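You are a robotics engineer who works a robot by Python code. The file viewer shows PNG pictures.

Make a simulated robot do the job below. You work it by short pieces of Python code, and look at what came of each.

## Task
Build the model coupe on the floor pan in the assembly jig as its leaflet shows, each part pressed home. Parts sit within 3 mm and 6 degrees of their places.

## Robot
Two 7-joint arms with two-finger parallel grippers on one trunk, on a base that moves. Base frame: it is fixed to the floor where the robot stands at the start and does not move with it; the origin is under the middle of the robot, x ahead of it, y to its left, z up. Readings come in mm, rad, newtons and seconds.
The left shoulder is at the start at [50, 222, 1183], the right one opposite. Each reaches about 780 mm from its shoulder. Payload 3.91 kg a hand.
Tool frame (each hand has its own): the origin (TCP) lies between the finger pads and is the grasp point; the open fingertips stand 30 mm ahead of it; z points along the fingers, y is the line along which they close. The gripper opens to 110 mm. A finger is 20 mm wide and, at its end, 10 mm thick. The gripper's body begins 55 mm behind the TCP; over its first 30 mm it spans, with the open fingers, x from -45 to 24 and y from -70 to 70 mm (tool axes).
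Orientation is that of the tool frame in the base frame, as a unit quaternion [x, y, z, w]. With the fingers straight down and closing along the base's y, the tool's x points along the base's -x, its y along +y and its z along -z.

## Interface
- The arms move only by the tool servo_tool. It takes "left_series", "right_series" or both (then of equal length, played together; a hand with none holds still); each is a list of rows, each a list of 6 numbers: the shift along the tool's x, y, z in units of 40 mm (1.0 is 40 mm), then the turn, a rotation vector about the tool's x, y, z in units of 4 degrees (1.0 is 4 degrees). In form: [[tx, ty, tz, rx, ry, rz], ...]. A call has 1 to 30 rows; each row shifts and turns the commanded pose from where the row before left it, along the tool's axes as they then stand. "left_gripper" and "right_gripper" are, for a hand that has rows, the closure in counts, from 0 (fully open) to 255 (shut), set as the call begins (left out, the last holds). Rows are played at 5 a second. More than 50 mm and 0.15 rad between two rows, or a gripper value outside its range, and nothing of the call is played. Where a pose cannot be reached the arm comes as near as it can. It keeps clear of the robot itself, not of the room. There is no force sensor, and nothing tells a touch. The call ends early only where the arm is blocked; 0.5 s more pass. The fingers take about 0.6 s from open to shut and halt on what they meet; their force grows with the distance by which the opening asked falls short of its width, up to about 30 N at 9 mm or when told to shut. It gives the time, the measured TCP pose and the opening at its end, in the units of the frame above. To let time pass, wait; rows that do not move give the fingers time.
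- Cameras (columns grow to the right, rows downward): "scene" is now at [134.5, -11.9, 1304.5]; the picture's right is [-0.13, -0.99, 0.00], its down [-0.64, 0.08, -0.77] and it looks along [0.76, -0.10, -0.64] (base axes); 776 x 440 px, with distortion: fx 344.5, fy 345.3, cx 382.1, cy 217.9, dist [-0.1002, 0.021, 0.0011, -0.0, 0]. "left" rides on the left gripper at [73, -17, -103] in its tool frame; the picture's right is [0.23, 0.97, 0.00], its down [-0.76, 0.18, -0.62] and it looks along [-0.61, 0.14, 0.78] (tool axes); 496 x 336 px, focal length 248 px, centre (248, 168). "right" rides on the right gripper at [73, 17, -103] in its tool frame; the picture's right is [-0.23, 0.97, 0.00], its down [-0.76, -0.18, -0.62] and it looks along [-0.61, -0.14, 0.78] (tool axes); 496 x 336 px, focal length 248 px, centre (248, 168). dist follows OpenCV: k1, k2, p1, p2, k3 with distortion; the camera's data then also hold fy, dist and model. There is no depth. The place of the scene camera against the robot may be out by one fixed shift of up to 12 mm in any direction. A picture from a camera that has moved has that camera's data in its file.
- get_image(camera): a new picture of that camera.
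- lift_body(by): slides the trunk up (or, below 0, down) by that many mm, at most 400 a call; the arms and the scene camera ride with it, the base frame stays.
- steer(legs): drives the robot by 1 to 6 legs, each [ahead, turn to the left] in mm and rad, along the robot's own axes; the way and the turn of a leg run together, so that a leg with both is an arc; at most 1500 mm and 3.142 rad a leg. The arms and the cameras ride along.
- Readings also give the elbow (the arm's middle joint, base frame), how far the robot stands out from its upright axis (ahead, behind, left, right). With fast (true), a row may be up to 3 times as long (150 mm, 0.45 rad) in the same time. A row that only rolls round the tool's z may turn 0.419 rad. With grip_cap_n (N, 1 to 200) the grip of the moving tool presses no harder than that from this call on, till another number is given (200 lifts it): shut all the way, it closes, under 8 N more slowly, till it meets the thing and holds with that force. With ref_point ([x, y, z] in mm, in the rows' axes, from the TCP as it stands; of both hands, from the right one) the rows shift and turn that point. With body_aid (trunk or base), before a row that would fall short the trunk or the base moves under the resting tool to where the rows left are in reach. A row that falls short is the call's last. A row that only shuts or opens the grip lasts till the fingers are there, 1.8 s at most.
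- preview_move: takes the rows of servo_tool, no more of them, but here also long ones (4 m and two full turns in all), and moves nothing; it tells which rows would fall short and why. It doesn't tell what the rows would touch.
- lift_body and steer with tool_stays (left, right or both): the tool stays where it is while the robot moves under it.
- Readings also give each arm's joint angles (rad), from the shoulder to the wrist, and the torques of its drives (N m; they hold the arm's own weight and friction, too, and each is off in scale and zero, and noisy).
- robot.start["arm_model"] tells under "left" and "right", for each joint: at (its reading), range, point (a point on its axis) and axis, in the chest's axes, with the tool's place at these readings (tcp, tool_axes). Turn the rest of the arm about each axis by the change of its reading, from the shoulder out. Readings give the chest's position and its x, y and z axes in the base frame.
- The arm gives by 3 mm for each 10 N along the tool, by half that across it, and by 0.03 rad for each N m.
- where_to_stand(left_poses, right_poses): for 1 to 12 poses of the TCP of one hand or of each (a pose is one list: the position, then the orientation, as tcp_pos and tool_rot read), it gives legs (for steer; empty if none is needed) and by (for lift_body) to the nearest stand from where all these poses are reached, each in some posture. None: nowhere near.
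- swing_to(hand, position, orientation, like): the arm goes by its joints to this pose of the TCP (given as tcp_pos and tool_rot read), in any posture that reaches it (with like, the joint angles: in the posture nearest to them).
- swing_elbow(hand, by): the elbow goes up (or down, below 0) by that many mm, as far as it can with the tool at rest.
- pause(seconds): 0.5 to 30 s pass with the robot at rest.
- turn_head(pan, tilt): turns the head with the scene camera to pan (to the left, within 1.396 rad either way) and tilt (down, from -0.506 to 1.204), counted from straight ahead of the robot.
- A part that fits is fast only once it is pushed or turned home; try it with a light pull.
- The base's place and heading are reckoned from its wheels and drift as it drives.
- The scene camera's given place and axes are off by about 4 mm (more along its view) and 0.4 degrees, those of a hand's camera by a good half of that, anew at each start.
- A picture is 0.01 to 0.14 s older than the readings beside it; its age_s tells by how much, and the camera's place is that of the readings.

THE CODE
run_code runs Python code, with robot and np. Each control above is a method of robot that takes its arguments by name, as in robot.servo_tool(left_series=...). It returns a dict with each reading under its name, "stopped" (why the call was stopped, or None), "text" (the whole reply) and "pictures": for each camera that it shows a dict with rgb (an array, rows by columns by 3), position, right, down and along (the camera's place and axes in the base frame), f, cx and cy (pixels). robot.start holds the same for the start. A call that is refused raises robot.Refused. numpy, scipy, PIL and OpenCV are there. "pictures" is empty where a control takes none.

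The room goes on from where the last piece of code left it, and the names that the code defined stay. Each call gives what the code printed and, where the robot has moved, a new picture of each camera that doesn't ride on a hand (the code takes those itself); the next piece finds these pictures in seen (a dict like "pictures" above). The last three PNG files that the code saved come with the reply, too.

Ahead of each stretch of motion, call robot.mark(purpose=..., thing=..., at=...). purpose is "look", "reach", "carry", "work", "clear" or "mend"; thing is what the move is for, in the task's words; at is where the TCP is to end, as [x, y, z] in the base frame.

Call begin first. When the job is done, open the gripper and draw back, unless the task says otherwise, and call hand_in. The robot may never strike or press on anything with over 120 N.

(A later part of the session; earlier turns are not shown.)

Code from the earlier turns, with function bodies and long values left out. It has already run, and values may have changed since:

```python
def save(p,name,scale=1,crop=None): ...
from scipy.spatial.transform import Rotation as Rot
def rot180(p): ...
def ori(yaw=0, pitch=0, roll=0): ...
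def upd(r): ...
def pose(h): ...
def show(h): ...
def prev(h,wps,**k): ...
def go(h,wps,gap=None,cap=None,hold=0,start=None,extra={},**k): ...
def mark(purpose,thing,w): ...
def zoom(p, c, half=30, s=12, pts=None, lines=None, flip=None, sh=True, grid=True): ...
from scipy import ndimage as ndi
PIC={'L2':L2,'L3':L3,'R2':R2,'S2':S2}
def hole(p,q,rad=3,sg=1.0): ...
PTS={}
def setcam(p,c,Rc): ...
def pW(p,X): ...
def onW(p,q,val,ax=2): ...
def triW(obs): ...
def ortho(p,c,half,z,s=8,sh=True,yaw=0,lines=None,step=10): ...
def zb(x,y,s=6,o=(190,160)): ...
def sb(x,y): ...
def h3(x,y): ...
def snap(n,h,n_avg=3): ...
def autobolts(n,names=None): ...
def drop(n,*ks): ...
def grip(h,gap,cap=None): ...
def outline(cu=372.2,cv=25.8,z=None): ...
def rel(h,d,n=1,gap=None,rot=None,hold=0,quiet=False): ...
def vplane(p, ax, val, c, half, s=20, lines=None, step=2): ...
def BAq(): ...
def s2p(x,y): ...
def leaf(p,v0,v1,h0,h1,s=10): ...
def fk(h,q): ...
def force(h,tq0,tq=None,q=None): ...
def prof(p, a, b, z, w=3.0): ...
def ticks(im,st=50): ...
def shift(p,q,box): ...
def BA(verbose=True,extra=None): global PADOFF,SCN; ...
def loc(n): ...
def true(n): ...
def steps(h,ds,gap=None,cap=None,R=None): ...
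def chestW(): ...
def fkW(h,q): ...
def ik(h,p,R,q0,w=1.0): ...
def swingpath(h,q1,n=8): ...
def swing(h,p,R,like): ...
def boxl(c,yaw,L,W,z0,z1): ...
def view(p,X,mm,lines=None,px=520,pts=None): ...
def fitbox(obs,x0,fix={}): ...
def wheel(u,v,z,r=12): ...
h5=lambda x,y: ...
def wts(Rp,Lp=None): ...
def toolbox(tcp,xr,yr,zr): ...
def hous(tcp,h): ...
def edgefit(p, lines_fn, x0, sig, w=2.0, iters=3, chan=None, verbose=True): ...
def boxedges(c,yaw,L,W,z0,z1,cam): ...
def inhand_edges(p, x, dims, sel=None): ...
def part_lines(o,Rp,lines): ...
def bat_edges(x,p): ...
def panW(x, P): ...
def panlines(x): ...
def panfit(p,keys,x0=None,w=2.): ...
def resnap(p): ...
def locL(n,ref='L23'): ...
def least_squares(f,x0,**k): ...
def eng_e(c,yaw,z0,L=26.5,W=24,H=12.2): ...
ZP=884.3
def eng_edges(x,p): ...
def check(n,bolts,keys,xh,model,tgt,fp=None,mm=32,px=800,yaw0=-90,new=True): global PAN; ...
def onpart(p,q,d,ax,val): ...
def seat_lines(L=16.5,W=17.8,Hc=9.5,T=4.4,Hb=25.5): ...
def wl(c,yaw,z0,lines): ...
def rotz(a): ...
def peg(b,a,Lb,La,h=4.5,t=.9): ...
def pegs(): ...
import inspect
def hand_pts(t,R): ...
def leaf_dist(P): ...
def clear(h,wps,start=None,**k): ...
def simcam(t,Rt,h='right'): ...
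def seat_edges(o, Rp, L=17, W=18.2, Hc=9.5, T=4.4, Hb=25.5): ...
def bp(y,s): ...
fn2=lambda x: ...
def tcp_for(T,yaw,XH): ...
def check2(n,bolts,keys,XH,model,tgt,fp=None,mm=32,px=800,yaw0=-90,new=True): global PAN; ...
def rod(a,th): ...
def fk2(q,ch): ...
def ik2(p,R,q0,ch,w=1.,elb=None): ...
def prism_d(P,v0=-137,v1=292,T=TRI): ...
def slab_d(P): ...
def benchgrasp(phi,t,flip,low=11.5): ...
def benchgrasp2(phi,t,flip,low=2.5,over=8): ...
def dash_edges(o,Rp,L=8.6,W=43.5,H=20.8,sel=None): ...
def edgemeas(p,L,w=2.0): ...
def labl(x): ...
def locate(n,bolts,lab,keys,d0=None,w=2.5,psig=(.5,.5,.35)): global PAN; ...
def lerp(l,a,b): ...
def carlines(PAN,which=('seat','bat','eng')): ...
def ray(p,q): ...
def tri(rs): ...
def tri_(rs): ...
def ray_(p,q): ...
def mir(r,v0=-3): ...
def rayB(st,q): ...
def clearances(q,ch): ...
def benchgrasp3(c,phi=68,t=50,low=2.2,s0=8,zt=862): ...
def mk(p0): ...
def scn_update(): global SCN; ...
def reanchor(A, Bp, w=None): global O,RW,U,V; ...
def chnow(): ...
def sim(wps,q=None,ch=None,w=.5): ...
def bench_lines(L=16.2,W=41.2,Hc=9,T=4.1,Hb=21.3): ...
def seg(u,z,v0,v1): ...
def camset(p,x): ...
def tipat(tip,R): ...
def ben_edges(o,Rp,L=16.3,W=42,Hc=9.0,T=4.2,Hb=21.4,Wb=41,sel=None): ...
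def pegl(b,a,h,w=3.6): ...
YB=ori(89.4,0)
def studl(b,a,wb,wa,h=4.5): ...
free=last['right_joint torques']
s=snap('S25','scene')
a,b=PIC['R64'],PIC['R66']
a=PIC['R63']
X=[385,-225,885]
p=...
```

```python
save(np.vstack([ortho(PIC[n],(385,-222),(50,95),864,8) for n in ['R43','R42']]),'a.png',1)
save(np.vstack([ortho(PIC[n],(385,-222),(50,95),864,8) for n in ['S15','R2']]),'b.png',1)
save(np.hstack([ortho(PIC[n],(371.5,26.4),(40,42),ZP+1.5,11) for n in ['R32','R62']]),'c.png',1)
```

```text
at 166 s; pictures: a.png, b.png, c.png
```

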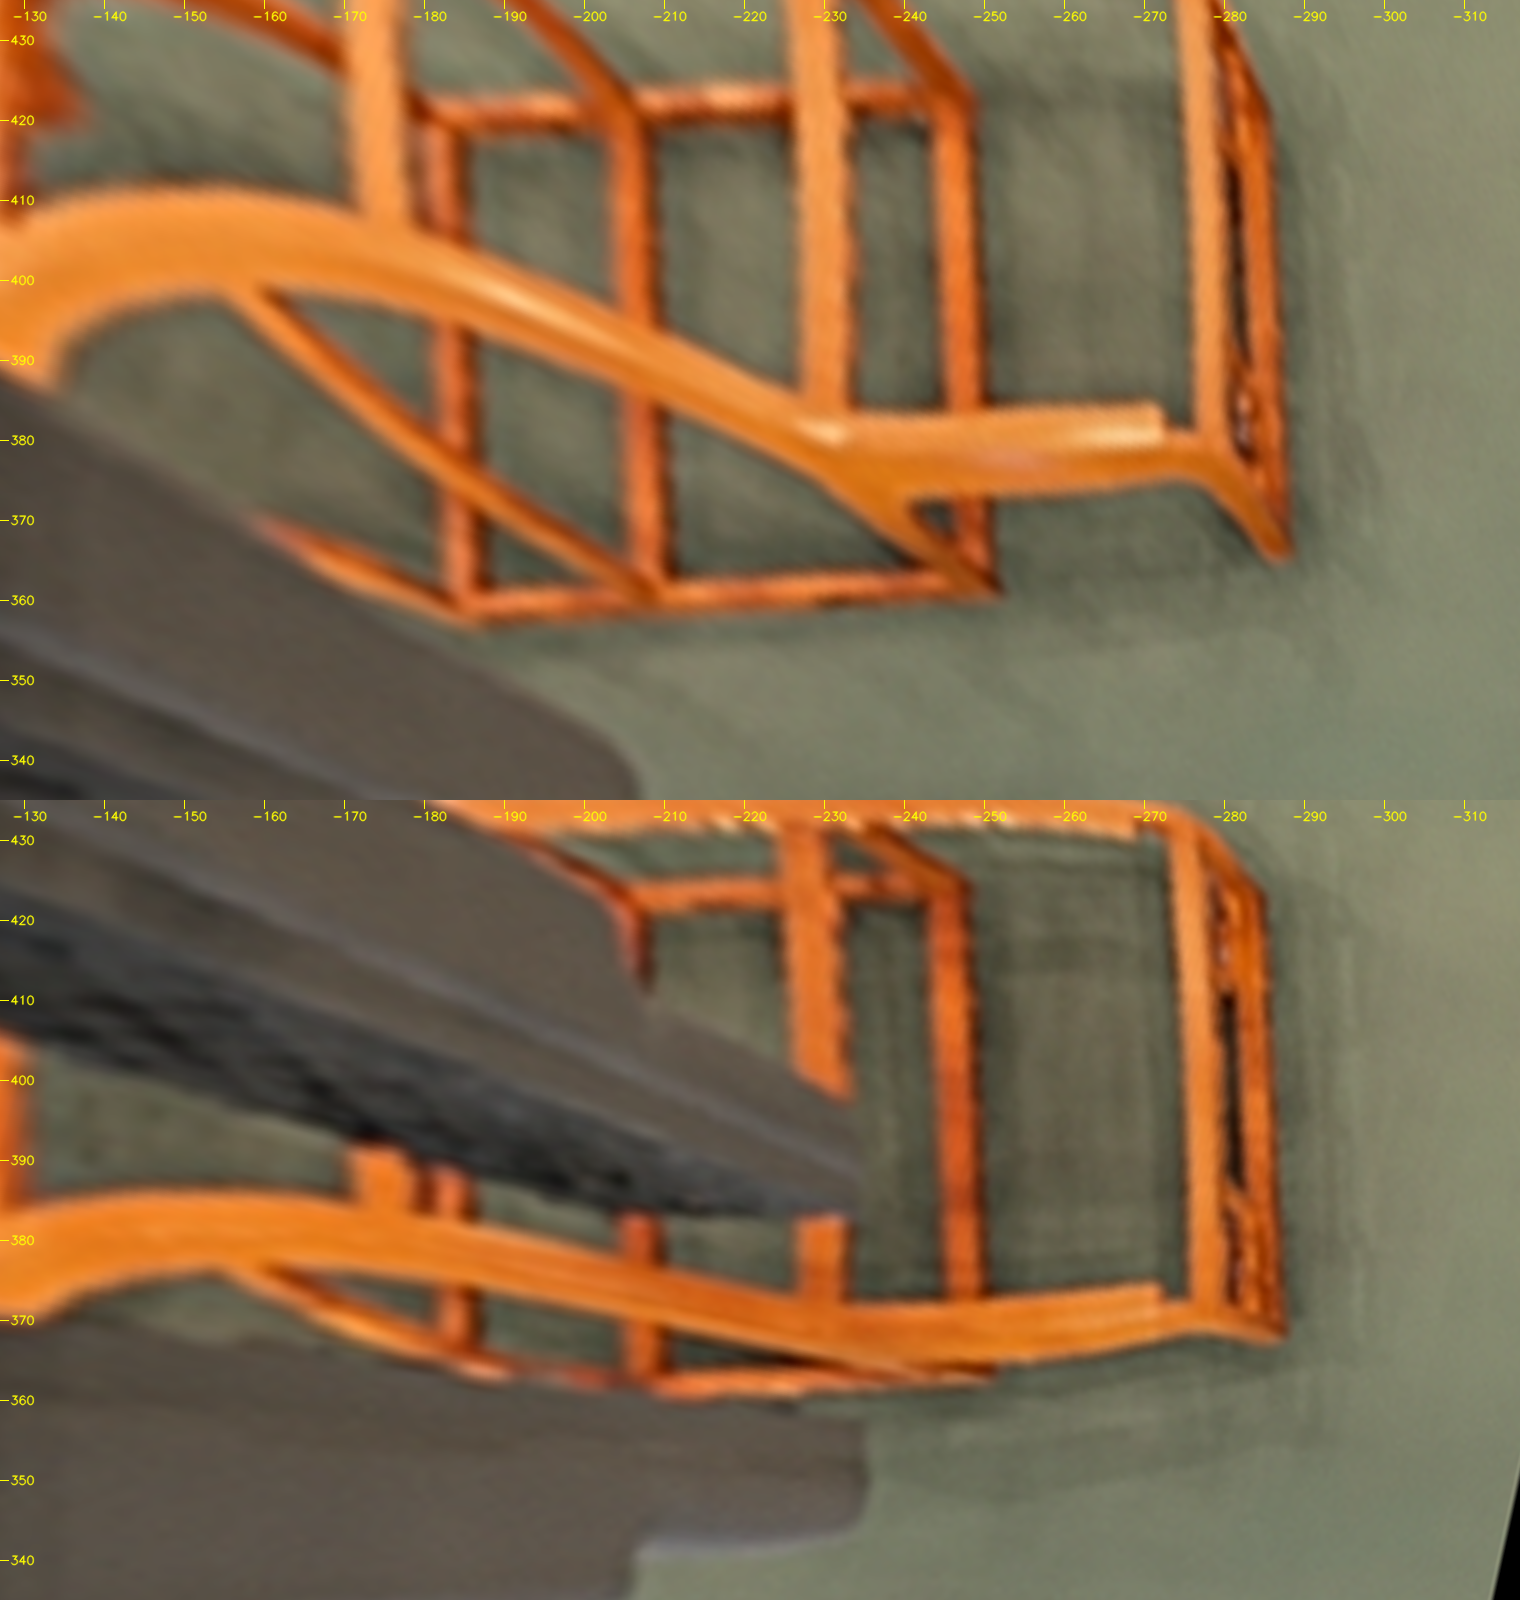

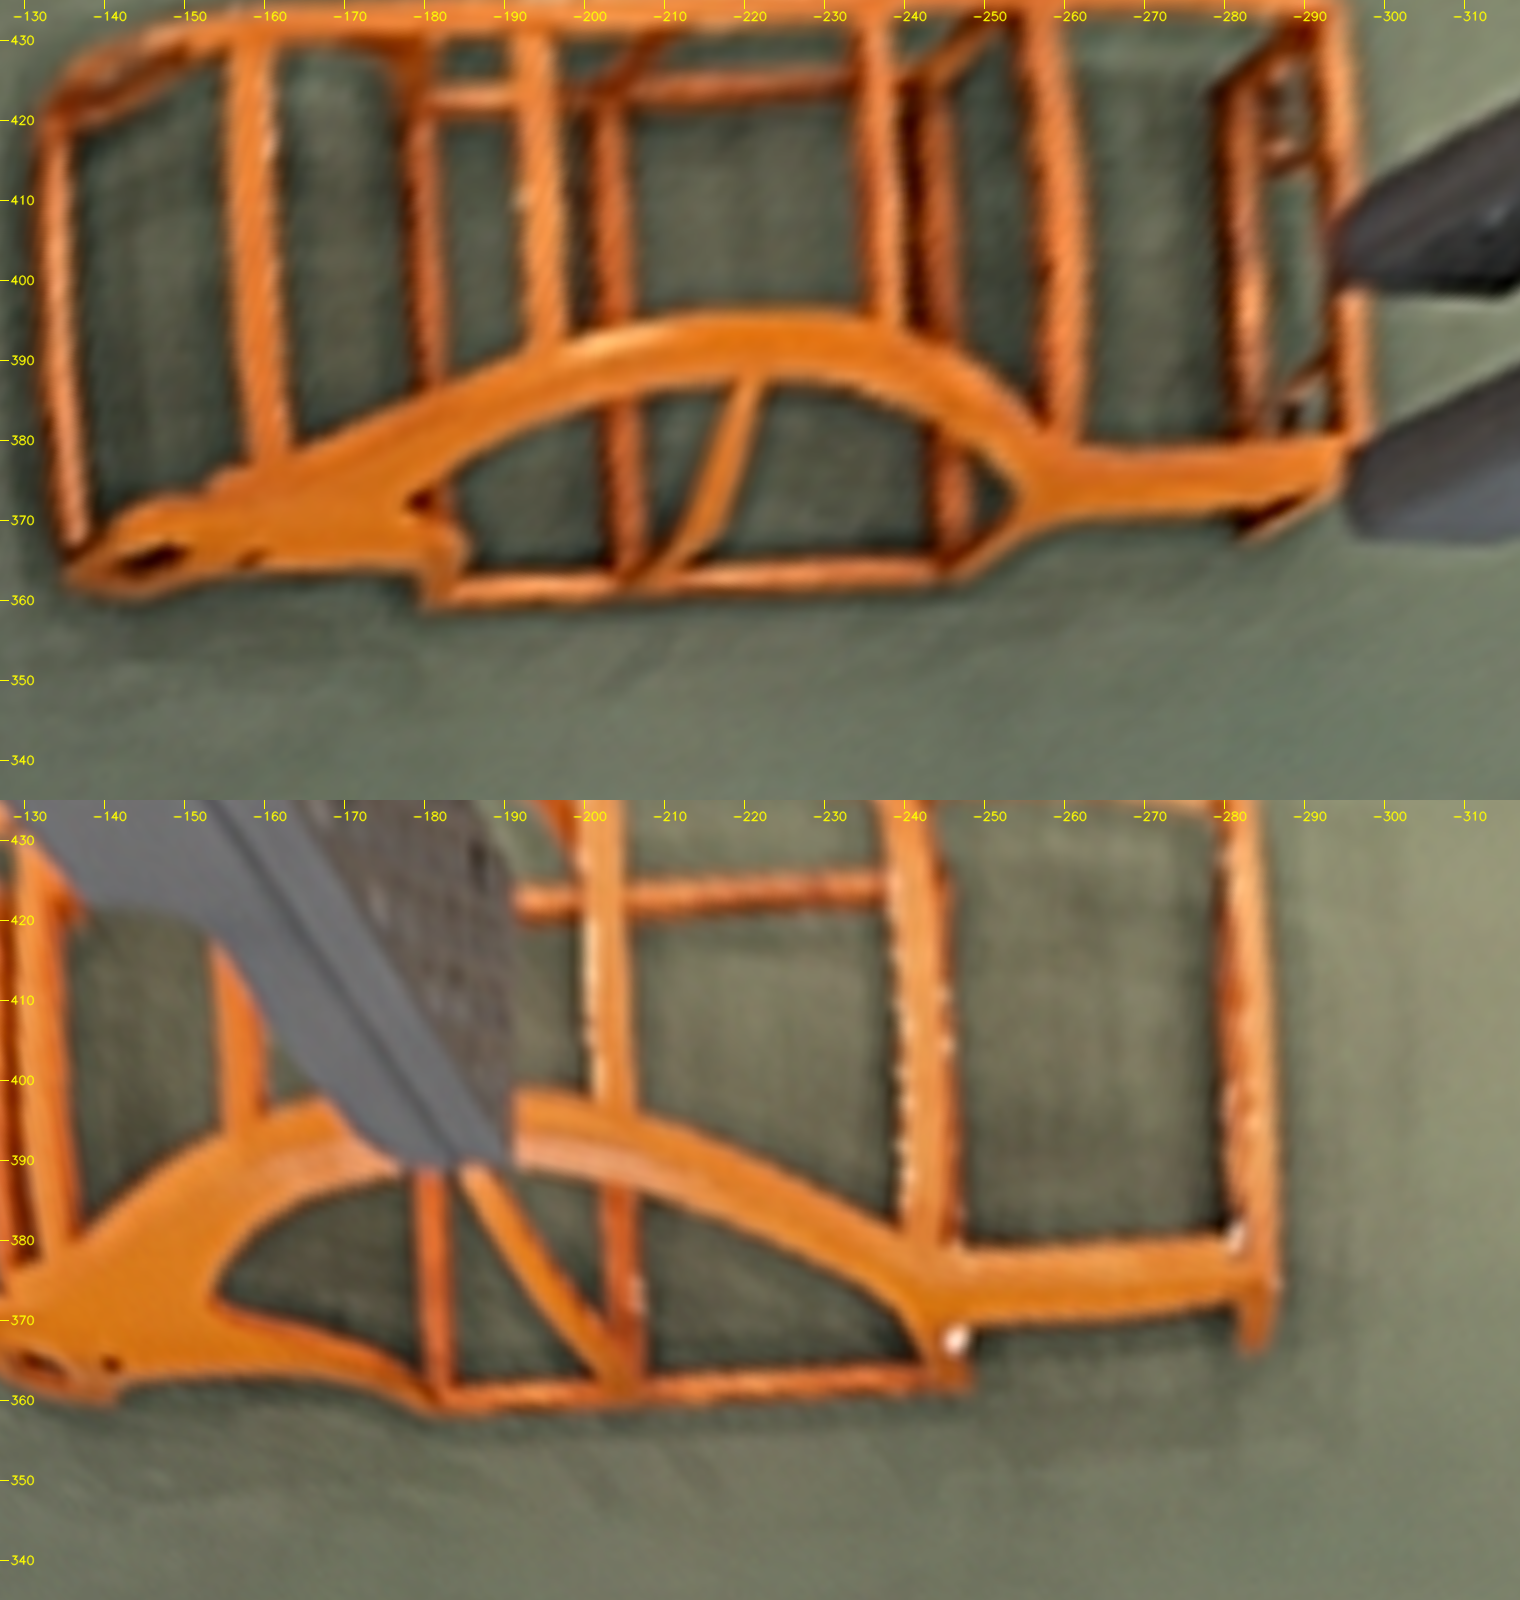

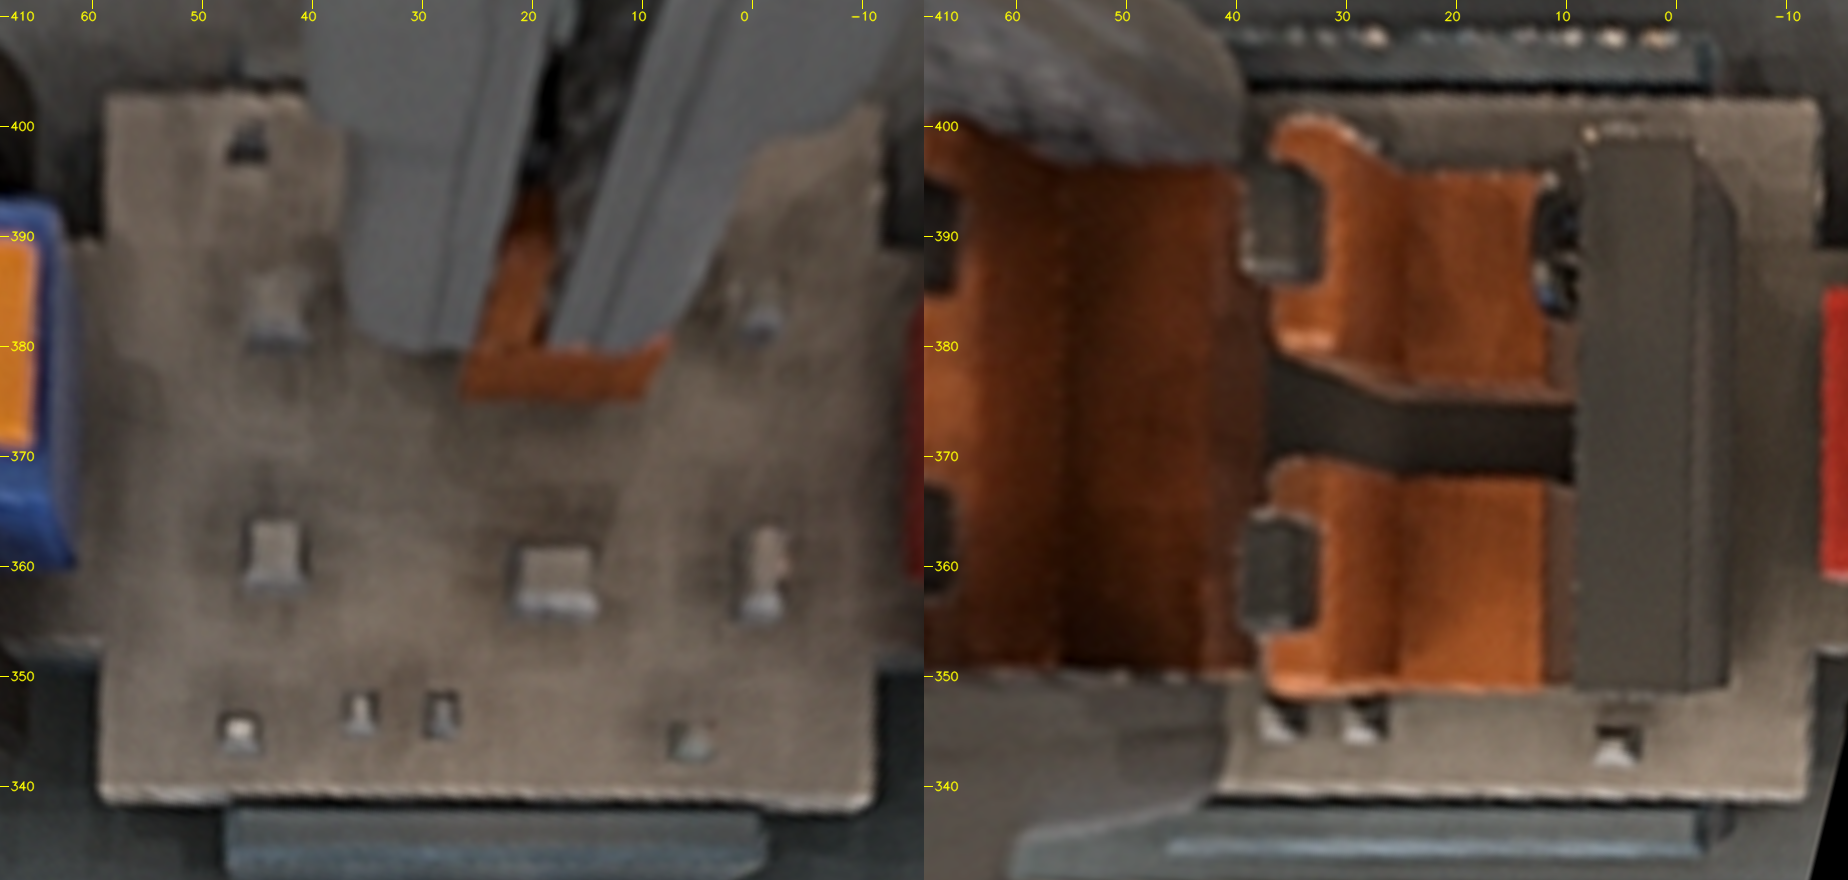

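```python
def orange(p):
    im=p['rgb'].astype(float); return ndi.gaussian_filter((im[...,0]-im[...,2])/(im.sum(2)/3+40)*100,.4)
def ridge(p,a,b,half=7,n=None):
    g=orange(p); q=pW(p,a+np.linspace(0,1,12)[:,None]*(b-a)); d=q[-1]-q[0]; d/=np.linalg.norm(d); nn=np.array([-d[1],d[0]]); ss=np.arange(-half,half+.01,.1)
    Q=q[:,None]+ss[None,:,None]*nn; v=ndi.map_coordinates(g,[Q[...,1],Q[...,0]],order=1).mean(0)
    c=len(ss)//2; k=c-30+v[c-30:c+30].argmax(); lo=np.percentile(v,10); th=(v[k]+lo)/2
    i=k; j=k
    while i>0 and v[i]>th: i-=1
    while j<len(v)-1 and v[j]>th: j+=1
    return q.mean(0)+nn*(ss[i]+ss[j])/2,nn,ss[j]-ss[i]
# members in frame coords (x front, y = +u side), axis at height h/2
def fr_pt(F,P): return np.array([F[0],F[1],F[3]])+Rot.from_euler('z',F[2],degrees=True).apply(P)
def mem(k,r,G):
    xf,xr,yb,h=G[:4]
    if k in 'fmr': x={'f':xf,'m':0,'r':xr}[k]; return np.array([[x,r[0],h/2],[x,r[1],h/2]])
    return np.array([[r[0],yb*(1 if k=='F' else -1),h/2],[r[1],yb*(1 if k=='F' else -1),h/2]])
SEG={'R43':[('f',(-5,8)),('f',(10,22)),('m',(-24,-10)),('m',(6,22)),('r',(-24,-18)),('r',(-9,1)),('N',(-17,-7)),('N',(5,18)),('N',(18,30)),('F',(-19,-8)),('F',(5,18))],
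     'R42':[('f',(-16,0)),('f',(5,22)),('F',(5,16))],
     'S15':[('m',(-25,-12)),('m',(8,24)),('r',(-2,10)),('r',(10,24)),('f',(-25,-17)),('N',(-19,-5)),('N',(12,34)),('F',(8,26))],
     'S16':[('m',(-25,-5)),('r',(0,22)),('N',(-19,-5)),('N',(12,34)),('F',(8,26))],
     'R2':[('r',(-26,-6)),('m',(-20,-8)),('N',(-19,-7)),('N',(6,20)),('N',(20,34)),('F',(6,30))]}
names=list(SEG); F=np.array([392.7,-204.3,-87.8,862]); G=np.array([40.3,-23.5,30.7,3.3]); D=np.zeros((len(names),2)); D[0]=[-1.5,-1.8]; D[1]=[.5,-1.2]
for it in range(3):
    M=[]
    for i,n in enumerate(names):
        for k,r in SEG[n]:
            a,b=fr_pt(F+[*D[i],0,0],mem(k,r,G)); M.append((i,k,r)+ridge(PIC[n],a,b,8 if n[0]=='R' else 5))
    def res(y):
        F_=np.r_[y[:3],862]; G_=np.r_[y[3:6],3.3]; D_=y[6:].reshape(-1,2)
        e=[(pW(PIC[names[i]],fr_pt(F_+[*D_[i],0,0],mem(k,r,G_)).mean(0))[0]-q)@nn/.2 for i,k,r,q,nn,w in M]
        return np.r_[e,(D_/np.array([[1.5],[1.5],[.5],[.5],[1.5]])).ravel()]
    r_=least_squares(res,np.r_[F[:3],G[:3],D.ravel()],loss='soft_l1'); F[:3]=r_.x[:3]; G[:3]=r_.x[3:6]; D=r_.x[6:].reshape(-1,2)
print(F.round(2),G.round(2),D.round(1).tolist()); print((r_.fun[:len(M)]*.2).round(1))
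for i,k,r,q,nn,w in M:
    p=PIC[names[i]]; X=fr_pt(F,mem(k,r,G)).mean(0); ax=Rot.from_euler('z',F[2],degrees=True).apply([1,0,0] if k in 'fmr' else [0,1,0])
    print(names[i],k,'w %.1f'%w,'per mm wide %.2f high %.2f'%(abs((pW(p,X+ax)[0]-pW(p,X)[0])@nn),abs((pW(p,X+[0,0,1])[0]-pW(p,X)[0])@nn)),end=' | ')
FR0=F.copy(); FG=G.copy()
```

```text
[ 391.97 -204.26  -87.03  862.  ] [ 40.66 -23.37  30.44   3.3 ] [[-1.1, -2.6], [0.3, -1.8], [0.7, 0.1], [-0.4, 0.1], [-0.2, 0.5]]
[ 0.1  0.1 -0.  -0.1 -0.3  0.1  0.2 -0.   0.  -0.  -0.1  0.1 -0.1  0.  -0.   1.4 -0.   0.  -1.4  0.1 -0.   0.1 -0.   0.   0.1 -0.1 -0.1  0.  -0.
  0.  -0.1 -0.1  0.2]
R43 f w 5.9 per mm wide 1.02 high 0.58 | R43 f w 5.8 per mm wide 1.01 high 0.57 | R43 m w 5.0 per mm wide 0.80 high 0.64 | R43 m w 4.7 per mm wide 0.78 high 0.62 | R43 r w 4.9 per mm wide 0.70 high 0.65 | R43 r w 4.5 per mm wide 0.70 high 0.64 | R43 N w 5.2 per mm wide 0.88 high 0.50 | R43 N w 4.9 per mm wide 0.94 high 0.54 | R43 N w 5.0 per mm wide 0.97 high 0.56 | R43 F w 4.1 per mm wide 0.75 high 0.68 | R43 F w 4.7 per mm wide 0.80 high 0.73 | R42 f w 6.0 per mm wide 1.08 high 0.63 | R42 f w 6.0 per mm wide 1.06 high 0.62 | R42 F w 4.6 per mm wide 0.97 high 0.46 | S15 m w 4.6 per mm wide 0.73 high 0.36 | S15 m w 7.1 per mm wide 0.69 high 0.34 | S15 r w 4.2 per mm wide 0.72 high 0.32 | S15 r w 4.1 per mm wide 0.71 high 0.31 | S15 f w 7.3 per mm wide 0.70 high 0.41 | S15 N w 4.8 per mm wide 0.83 high 0.28 | S15 N w 4.6 per mm wide 0.83 high 0.27 | S15 F w 3.9 per mm wide 0.70 high 0.33 | S16 m w 4.5 per mm wide 0.64 high 0.32 | S16 r w 4.2 per mm wide 0.63 high 0.28 | S16 N w 4.3 per mm wide 0.66 high 0.34 | S16 N w 4.0 per mm wide 0.66 high 0.34 | S16 F w 3.6 per mm wide 0.56 high 0.37 | R2 r w 5.3 per mm wide 1.09 high 0.35 | R2 m w 5.4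 per mm wide 1.06 high 0.24 | R2 N w 5.1 per mm wide 1.05 high 0.40 | R2 N w 5.2 per mm wide 1.03 high 0.40 | R2 N w 5.1 per mm wide 1.02 high 0.39 | R2 F w 4.3 per mm wide 0.77 high 0.49 |
at 166 s; pictures: none, as the robot has not moved
```

```python
GF=ori(93,0)
FP=np.array([390.6,-205.0,895.3])
def mk(p0): return [(p0+[0,-1,42],YB),(np.array([384,-50,968]),ori(90.5,-2)),(np.array([394,-130,958]),ori(92,-4)),(np.array([392,-186,943]),ori(93,-6))]
w=mk(pose('right')[0]); txt=prev('right',w+[(FP+[.3,3,20],ori(93,-3)),(FP,GF)]); print(txt)
sim(w+[(FP+[.3,3,20],ori(93,-3)),(FP,GF)])
def frlines(F,G=FG,w=3.3,h=3.1):
    L=[]
    for x in (G[0],0,G[1]): L+=boxl((x,0),0,w,2*G[2]-w,0,h)
    for y in (G[2],-G[2]): L+=boxl(((G[0]+G[1])/2,y),0,G[0]-G[1]+w,w,0,h)
    return L
FRM=frlines(FR0)
s=PIC['S25']; save(view(s,[392,-190,870],70,wl(FR0[:2],FR0[2],862,FRM),px=800),'a.png',1)
```

```text
every row is in reach
[372.  46. 939.] [ 1.4   0.87 -1.54  2.01  1.43 -1.53  0.45] 0.0 [ 478. -222. 1145.] {'slab': 85, 'strut': 85, 'wall': 283, 'table': 47, 'nb': 291}
[374.  30. 963.] [ 1.44  0.92 -1.51  2.07  1.48 -1.57  0.45] 0.0 [ 480. -238. 1156.] {'slab': 96, 'strut': 96, 'wall': 281, 'table': 71, 'nb': 284}
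[379.  -8. 965.] [ 1.44  1.05 -1.51  2.17  1.49 -1.58  0.42] 0.0 [ 478. -276. 1159.] {'slab': 93, 'strut': 93, 'wall': 283, 'table': 73, 'nb': 263}
[384. -47. 968.] [ 1.44  1.19 -1.51  2.26  1.5  -1.59  0.37] 0.0 [ 471. -315. 1164.] {'slab': 90, 'strut': 90, 'wall': 290, 'table': 75, 'nb': 249}
[388. -85. 964.] [ 1.42  1.33 -1.52  2.34  1.49 -1.58  0.29] 0.0 [ 458. -355. 1168.] {'slab': 83, 'strut': 87, 'wall': 303, 'table': 71, 'nb': 245}
[ 393. -123.  959.] [ 1.4   1.47 -1.54  2.4   1.48 -1.56  0.2 ] 0.0 [ 439. -394. 1173.] {'slab': 77, 'strut': 99, 'wall': 322, 'table': 66, 'nb': 252}
[ 393. -160.  950.] [ 1.16  1.61 -1.36  2.43  1.45 -1.53  0.09] 3.9 [ 417. -426. 1181.] {'slab': 71, 'strut': 116, 'wall': 344, 'table': 56, 'nb': 269}
[ 392. -192.  933.] [ 0.64  1.76 -0.99  2.43  1.44 -1.33 -0.01] 10.6 [ 399. -443. 1218.] {'slab': 73, 'strut': 129, 'wall': 355, 'table': 37, 'nb': 301}
[ 391. -203.  907.] [ 0.23  1.89 -0.81  2.43  1.37 -1.   -0.  ] 9.0 [ 399. -430. 1262.] {'slab': 73, 'strut': 136, 'wall': 357, 'table': 11, 'nb': 298}
[ 391. -205.  895.] [-0.06  2.   -0.67  2.43  1.33 -0.78  0.06] 6.6 [ 407. -402. 1293.] {'slab': 73, 'strut': 138, 'wall': 354, 'table': 0, 'nb': 292}
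at 166 s; pictures: scene, a.png
```

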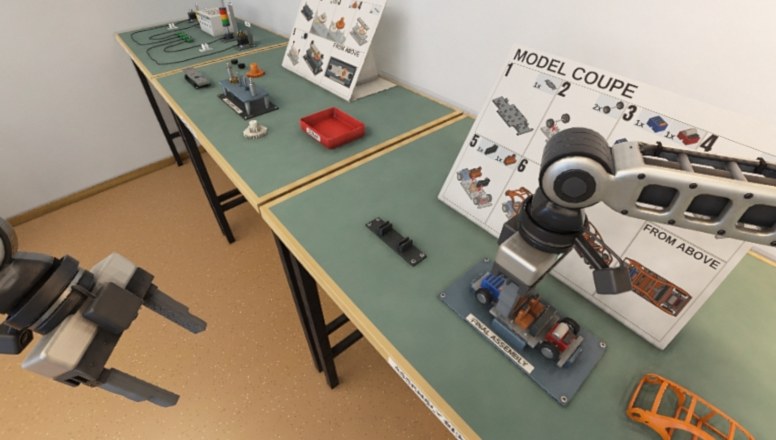

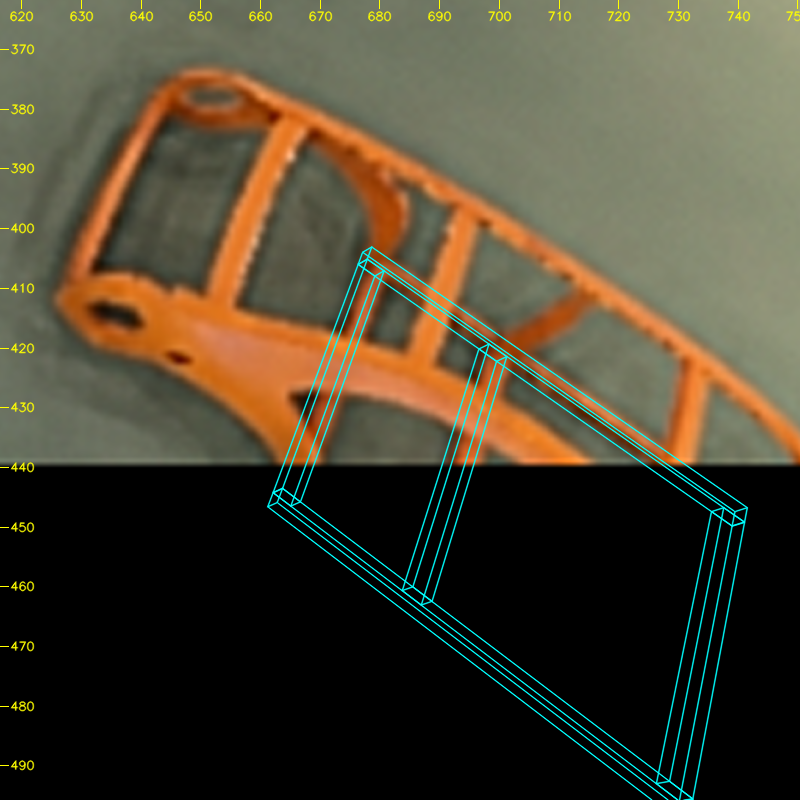

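```python
steps('right',[[0,0,-.8]],R=YB)
grip('right',56)
r=upd(robot.lift_body(by=50)); print(r['stopped']); show('right')
p=snap('R68','right'); save(rot180(p),'b.png',2)
w=[(np.array([384,-50,968]),ori(90.5,-1)),(np.array([394,-130,958]),ori(92,-3)),(np.array([392,-188,943]),ori(93,-4))]
txt=prev('right',w+[(FP+[.3,3,20],ori(93,-2)),(FP,GF)]); print(txt)
sim(w+[(FP+[.3,3,20],ori(93,-2)),(FP,GF)])
if txt.startswith('every') and pose('right')[0][2]>960:
    mark('reach','body frame',FP)
    go('right',w,gap=84)
    p=snap('R69','right'); s=snap('S26','scene')
    save(view(p,[392,-204,875],90,wl(FR0[:2]+[-1,-1],FR0[2],862,FRM),px=1000),'a.png',1)
    save(view(s,[372,26,890],110,px=900),'c.png',1)
```

```text
right W [371.633  46.114 918.3  ] yaw 89.38 pitch 0.04 roll 0.32 gap 41.2 stopped None t 166.5 q [1.358, 0.855, -1.562, 1.984, 1.386, -1.485, 0.45] elb [ 476.059 -221.586 1135.5  ]
   asked [ 0.   0.  -0.8] moved [-0.2 -0.5 -1.8] tq [13.73, 1.3, 3.96, 0.56, 0.04, -0.05, -0.02]
right W [371.798  47.618 916.8  ] yaw 89.38 pitch -0.12 roll 0.34 gap 56.0 stopped None t 167.0 q [1.356, 0.853, -1.564, 1.984, 1.384, -1.485, 0.45] elb [ 476.349 -221.246 1134.5  ]
None
right W [371.753  46.599 967.3  ] yaw 89.38 pitch -0.12 roll 0.34 gap 56.0 stopped None t 168.2 q [1.358, 0.853, -1.58, 1.981, 1.381, -1.471, 0.45] elb [ 478.117 -220.343 1190.5  ]
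every row is in reach
[374.  28. 967.] [ 1.36  0.92 -1.58  2.04  1.38 -1.47  0.44] 0.0 [ 479. -239. 1190.] {'slab': 98, 'strut': 98, 'wall': 282, 'table': 75, 'nb': 297}
[379. -11. 968.] [ 1.35  1.05 -1.59  2.15  1.37 -1.46  0.42] 0.0 [ 477. -277. 1195.] {'slab': 94, 'strut': 94, 'wall': 284, 'table': 76, 'nb': 278}
[384. -49. 968.] [ 1.34  1.19 -1.6   2.24  1.35 -1.45  0.37] 0.0 [ 470. -317. 1202.] {'slab': 90, 'strut': 90, 'wall': 291, 'table': 76, 'nb': 266}
[389. -86. 963.] [ 1.32  1.32 -1.62  2.31  1.33 -1.43  0.3 ] 0.0 [ 458. -355. 1208.] {'slab': 83, 'strut': 87, 'wall': 303, 'table': 71, 'nb': 264}
[ 393. -124.  959.] [ 1.3   1.46 -1.65  2.36  1.31 -1.4   0.21] 0.0 [ 441. -391. 1216.] {'slab': 77, 'strut': 99, 'wall': 320, 'table': 66, 'nb': 272}
[ 393. -161.  950.] [ 1.26  1.59 -1.68  2.41  1.26 -1.35  0.12] 0.0 [ 420. -424. 1226.] {'slab': 74, 'strut': 122, 'wall': 341, 'table': 57, 'nb': 290}
[ 392. -193.  933.] [ 1.21  1.7  -1.74  2.43  1.18 -1.25  0.05] 0.0 [ 399. -448. 1235.] {'slab': 80, 'strut': 139, 'wall': 362, 'table': 41, 'nb': 310}
[ 391. -203.  907.] [ 1.15  1.72 -1.82  2.39  1.09 -1.11  0.04] 0.0 [ 395. -452. 1237.] {'slab': 78, 'strut': 142, 'wall': 366, 'table': 14, 'nb': 302}
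[ 391. -205.  895.] [ 1.13  1.71 -1.85  2.37  1.06 -1.05  0.04] 0.0 [ 396. -451. 1237.] {'slab': 77, 'strut': 142, 'wall': 365, 'table': 3, 'nb': 296}
right W [ 389.194 -186.666  942.8  ] yaw 92.49 pitch -3.46 roll -0.16 gap 84.1 stopped None t 170.3 q [1.173, 1.684, -1.67, 2.438, 1.21, -1.285, 0.072] elb [ 402.61 -443.35 1235.7 ]
   err [-2.806  1.334 -0.2  ] [ 0.545 -0.132 -0.499] rows 8 tq [4.09, 4.21, 2.98, 1.58, 0.02, -0.16, 0.07]
at 170 s; pictures: scene, b.png, a.png, c.png
```

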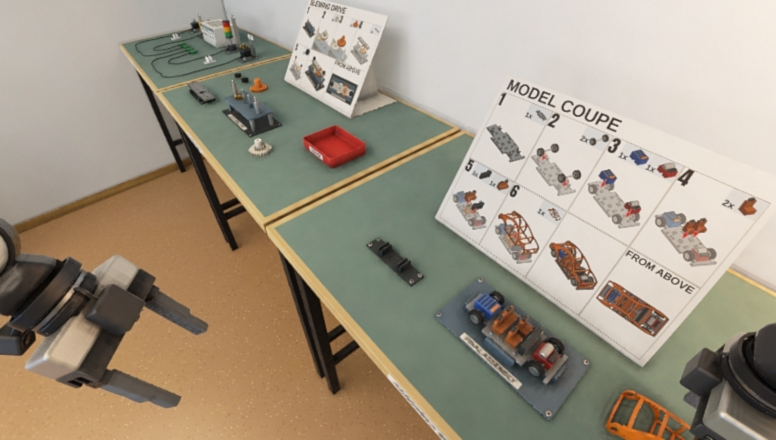

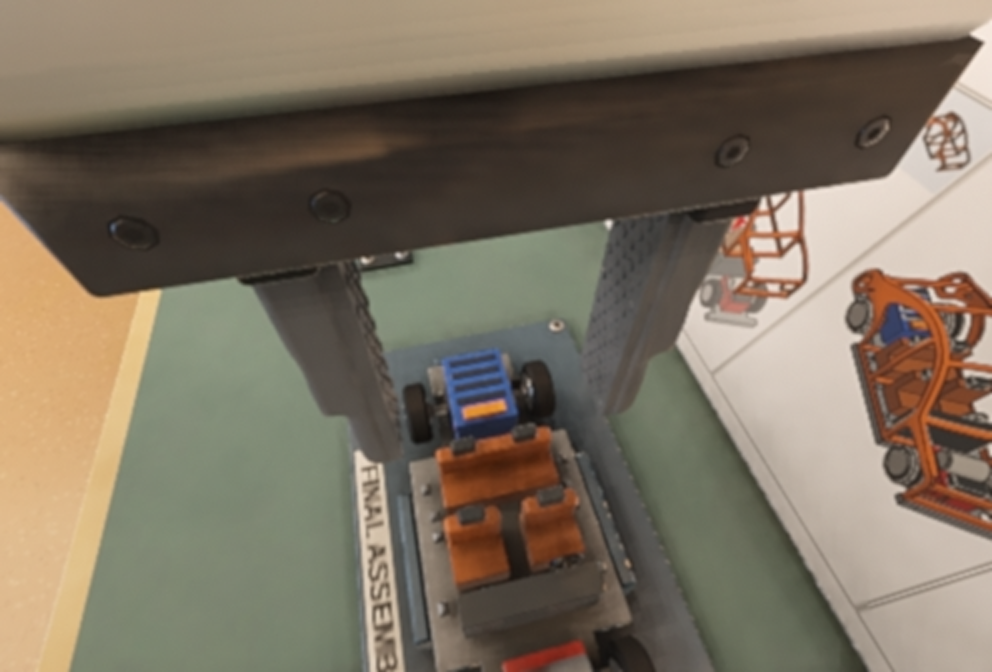

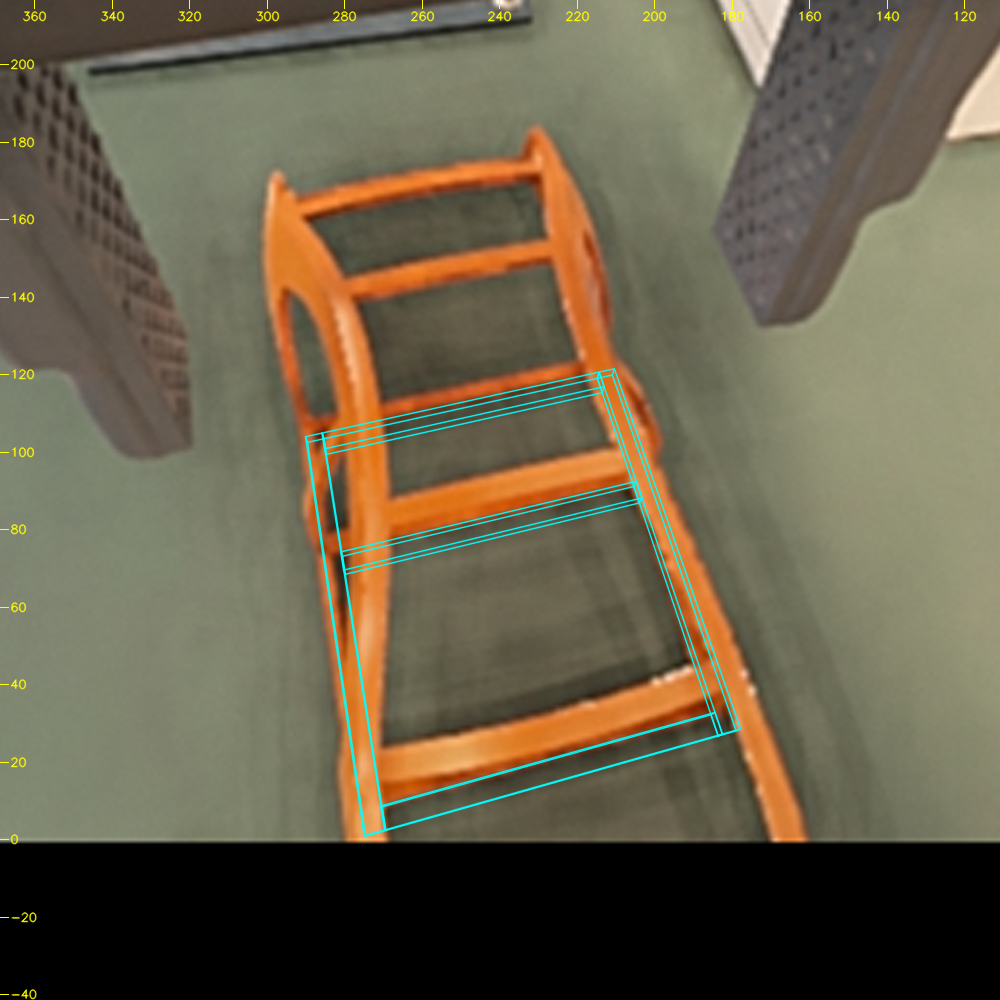

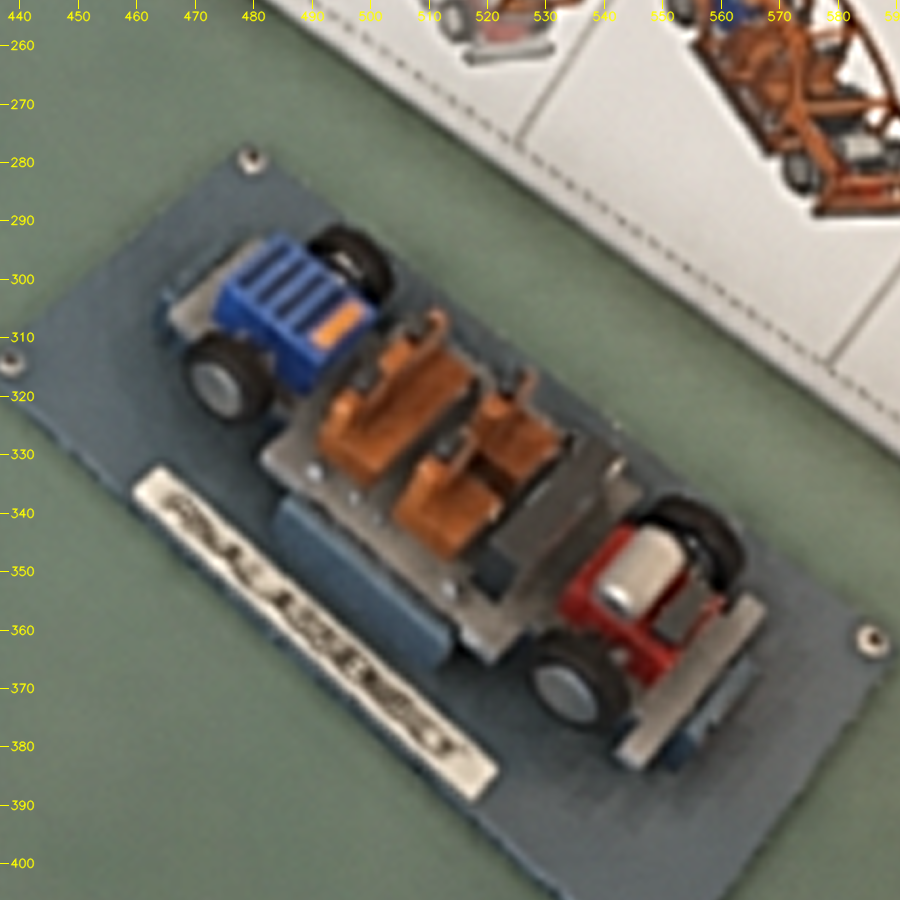

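```python
p=PIC['R69']
save(np.vstack([ortho(p,(392,-204),(45,85),863.6,9,lines=wl(FR0[:2]+[-1.3,2.8],FR0[2],862,FRM))]),'a.png',1)
autobolts('R69',['jBR'])
print(onW(p,hole(p,pW(p,PTS['jBR'])[0]+[0,2],4,1.1),868.2,2)-PTS['jBR'])
# key points of the upper frame, triangulated from the stored pictures
save(np.hstack([zoom(PIC['R43'],(120,150),80,6),zoom(p,(240,90),95,960/190)]),'b.png',1)
```

```text
jBR [1.97 2.08]; 
[-1.268  5.213 -0.036]
at 170 s; pictures: a.png, b.png
```

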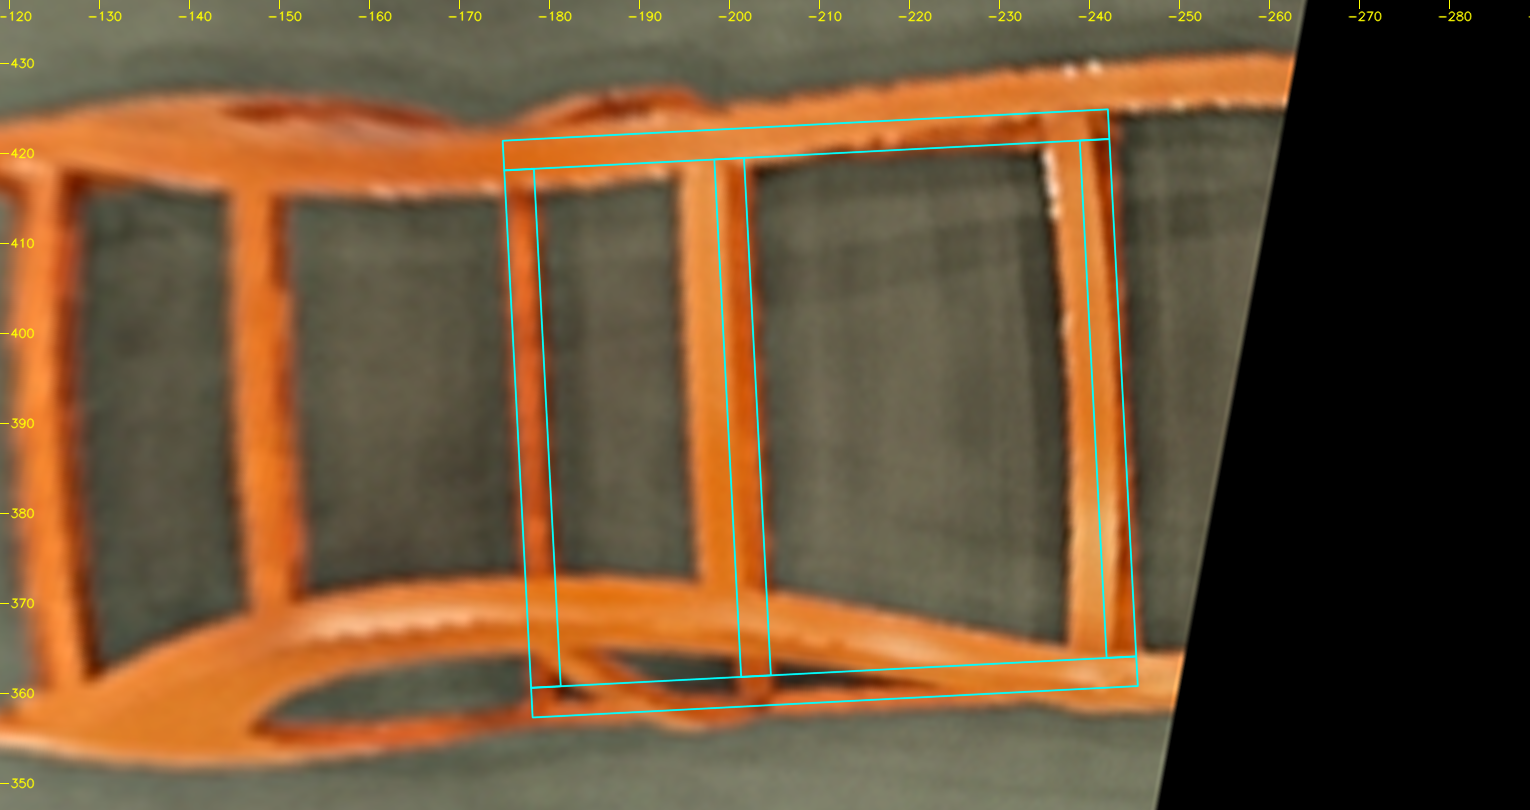

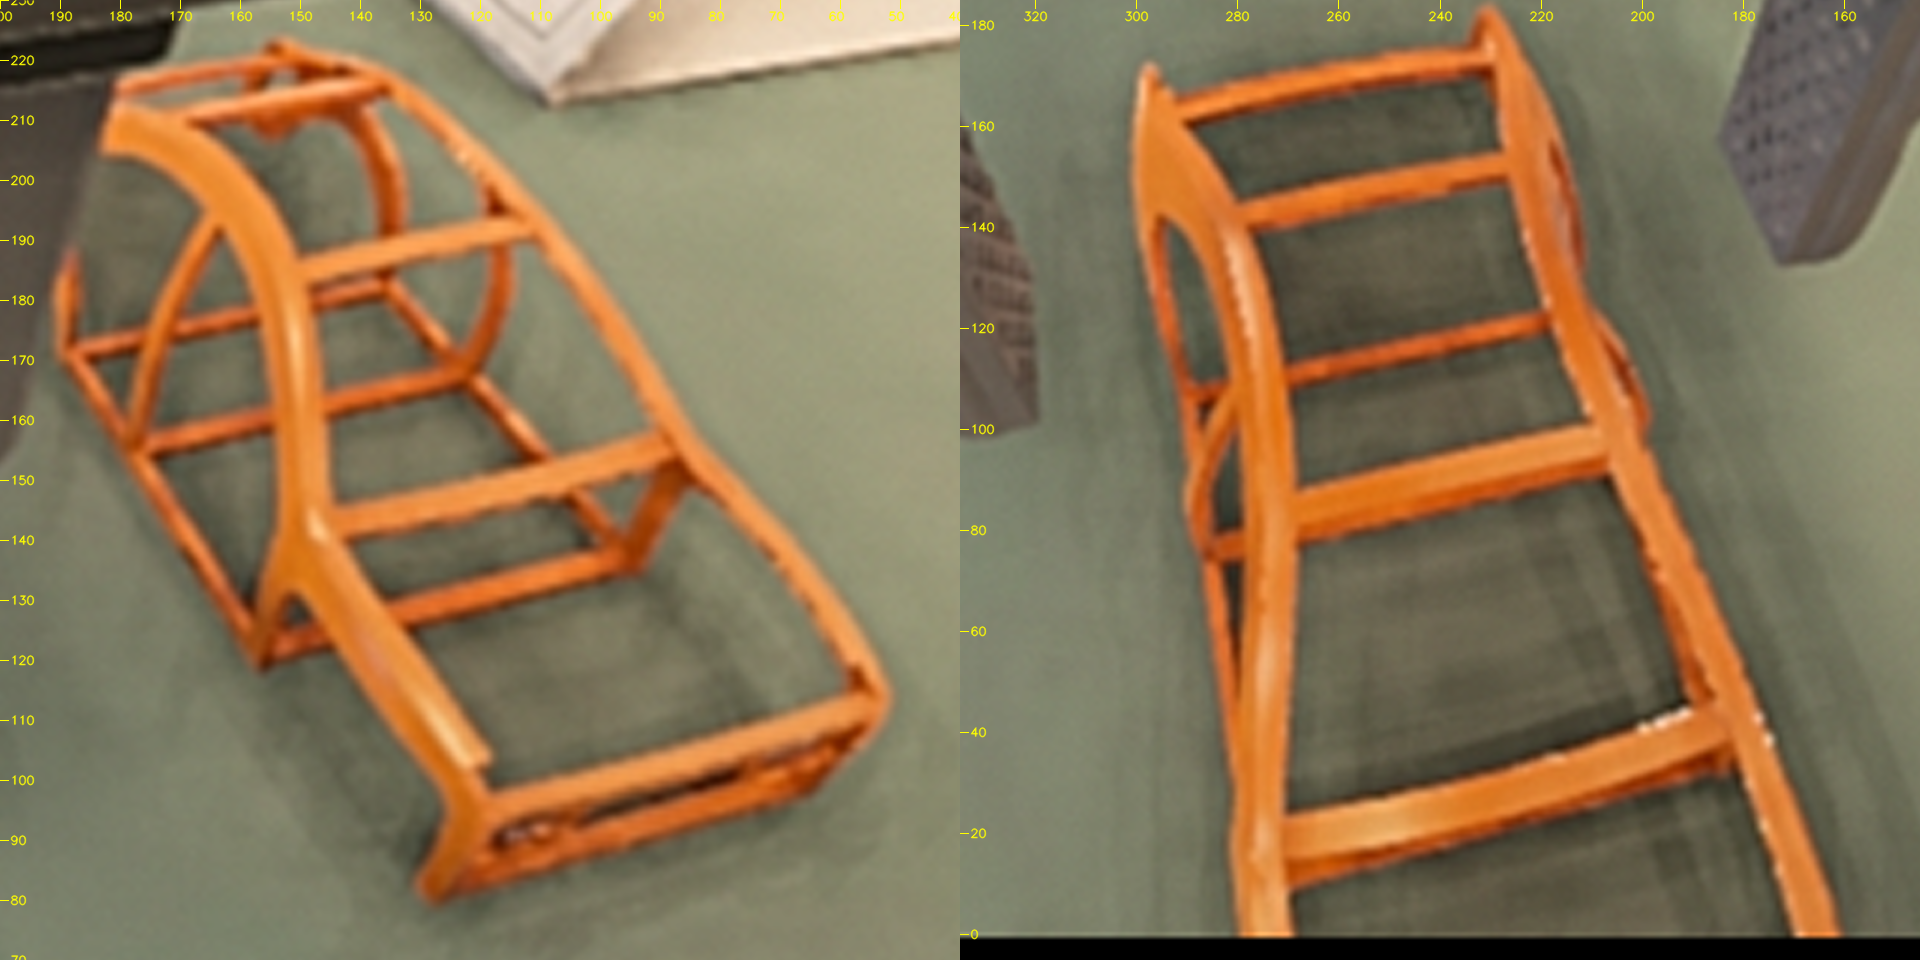

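```python
FP=np.array([390.4,-200.8,895.4])
go('right',[(FP+[0,2.5,22],ori(93,-1.5)),(FP,GF)],vmax=20)
p=snap('R70','right')
save(np.vstack([ortho(p,(391,-195),(48,80),863.6,9,lines=wl([390.7,-201.3],FR0[2],862,FRM))]),'a.png',1)
save(rot180(p),'b.png',2)
```

```text
right W [ 391.45  -202.157  893.9  ] yaw 93.14 pitch -0.20 roll 0.28 gap 84.1 stopped None t 171.6 q [1.063, 1.689, -1.778, 2.361, 1.065, -1.051, 0.047] elb [ 399.421 -447.095 1238.   ]
   err [ 1.05  -1.357 -1.5  ] [-0.219  0.265  0.137] rows 4 tq [3.61, 6.34, 2.63, 1.97, -0.1, 0.07, 0.04]
at 172 s; pictures: scene, a.png, b.png
```

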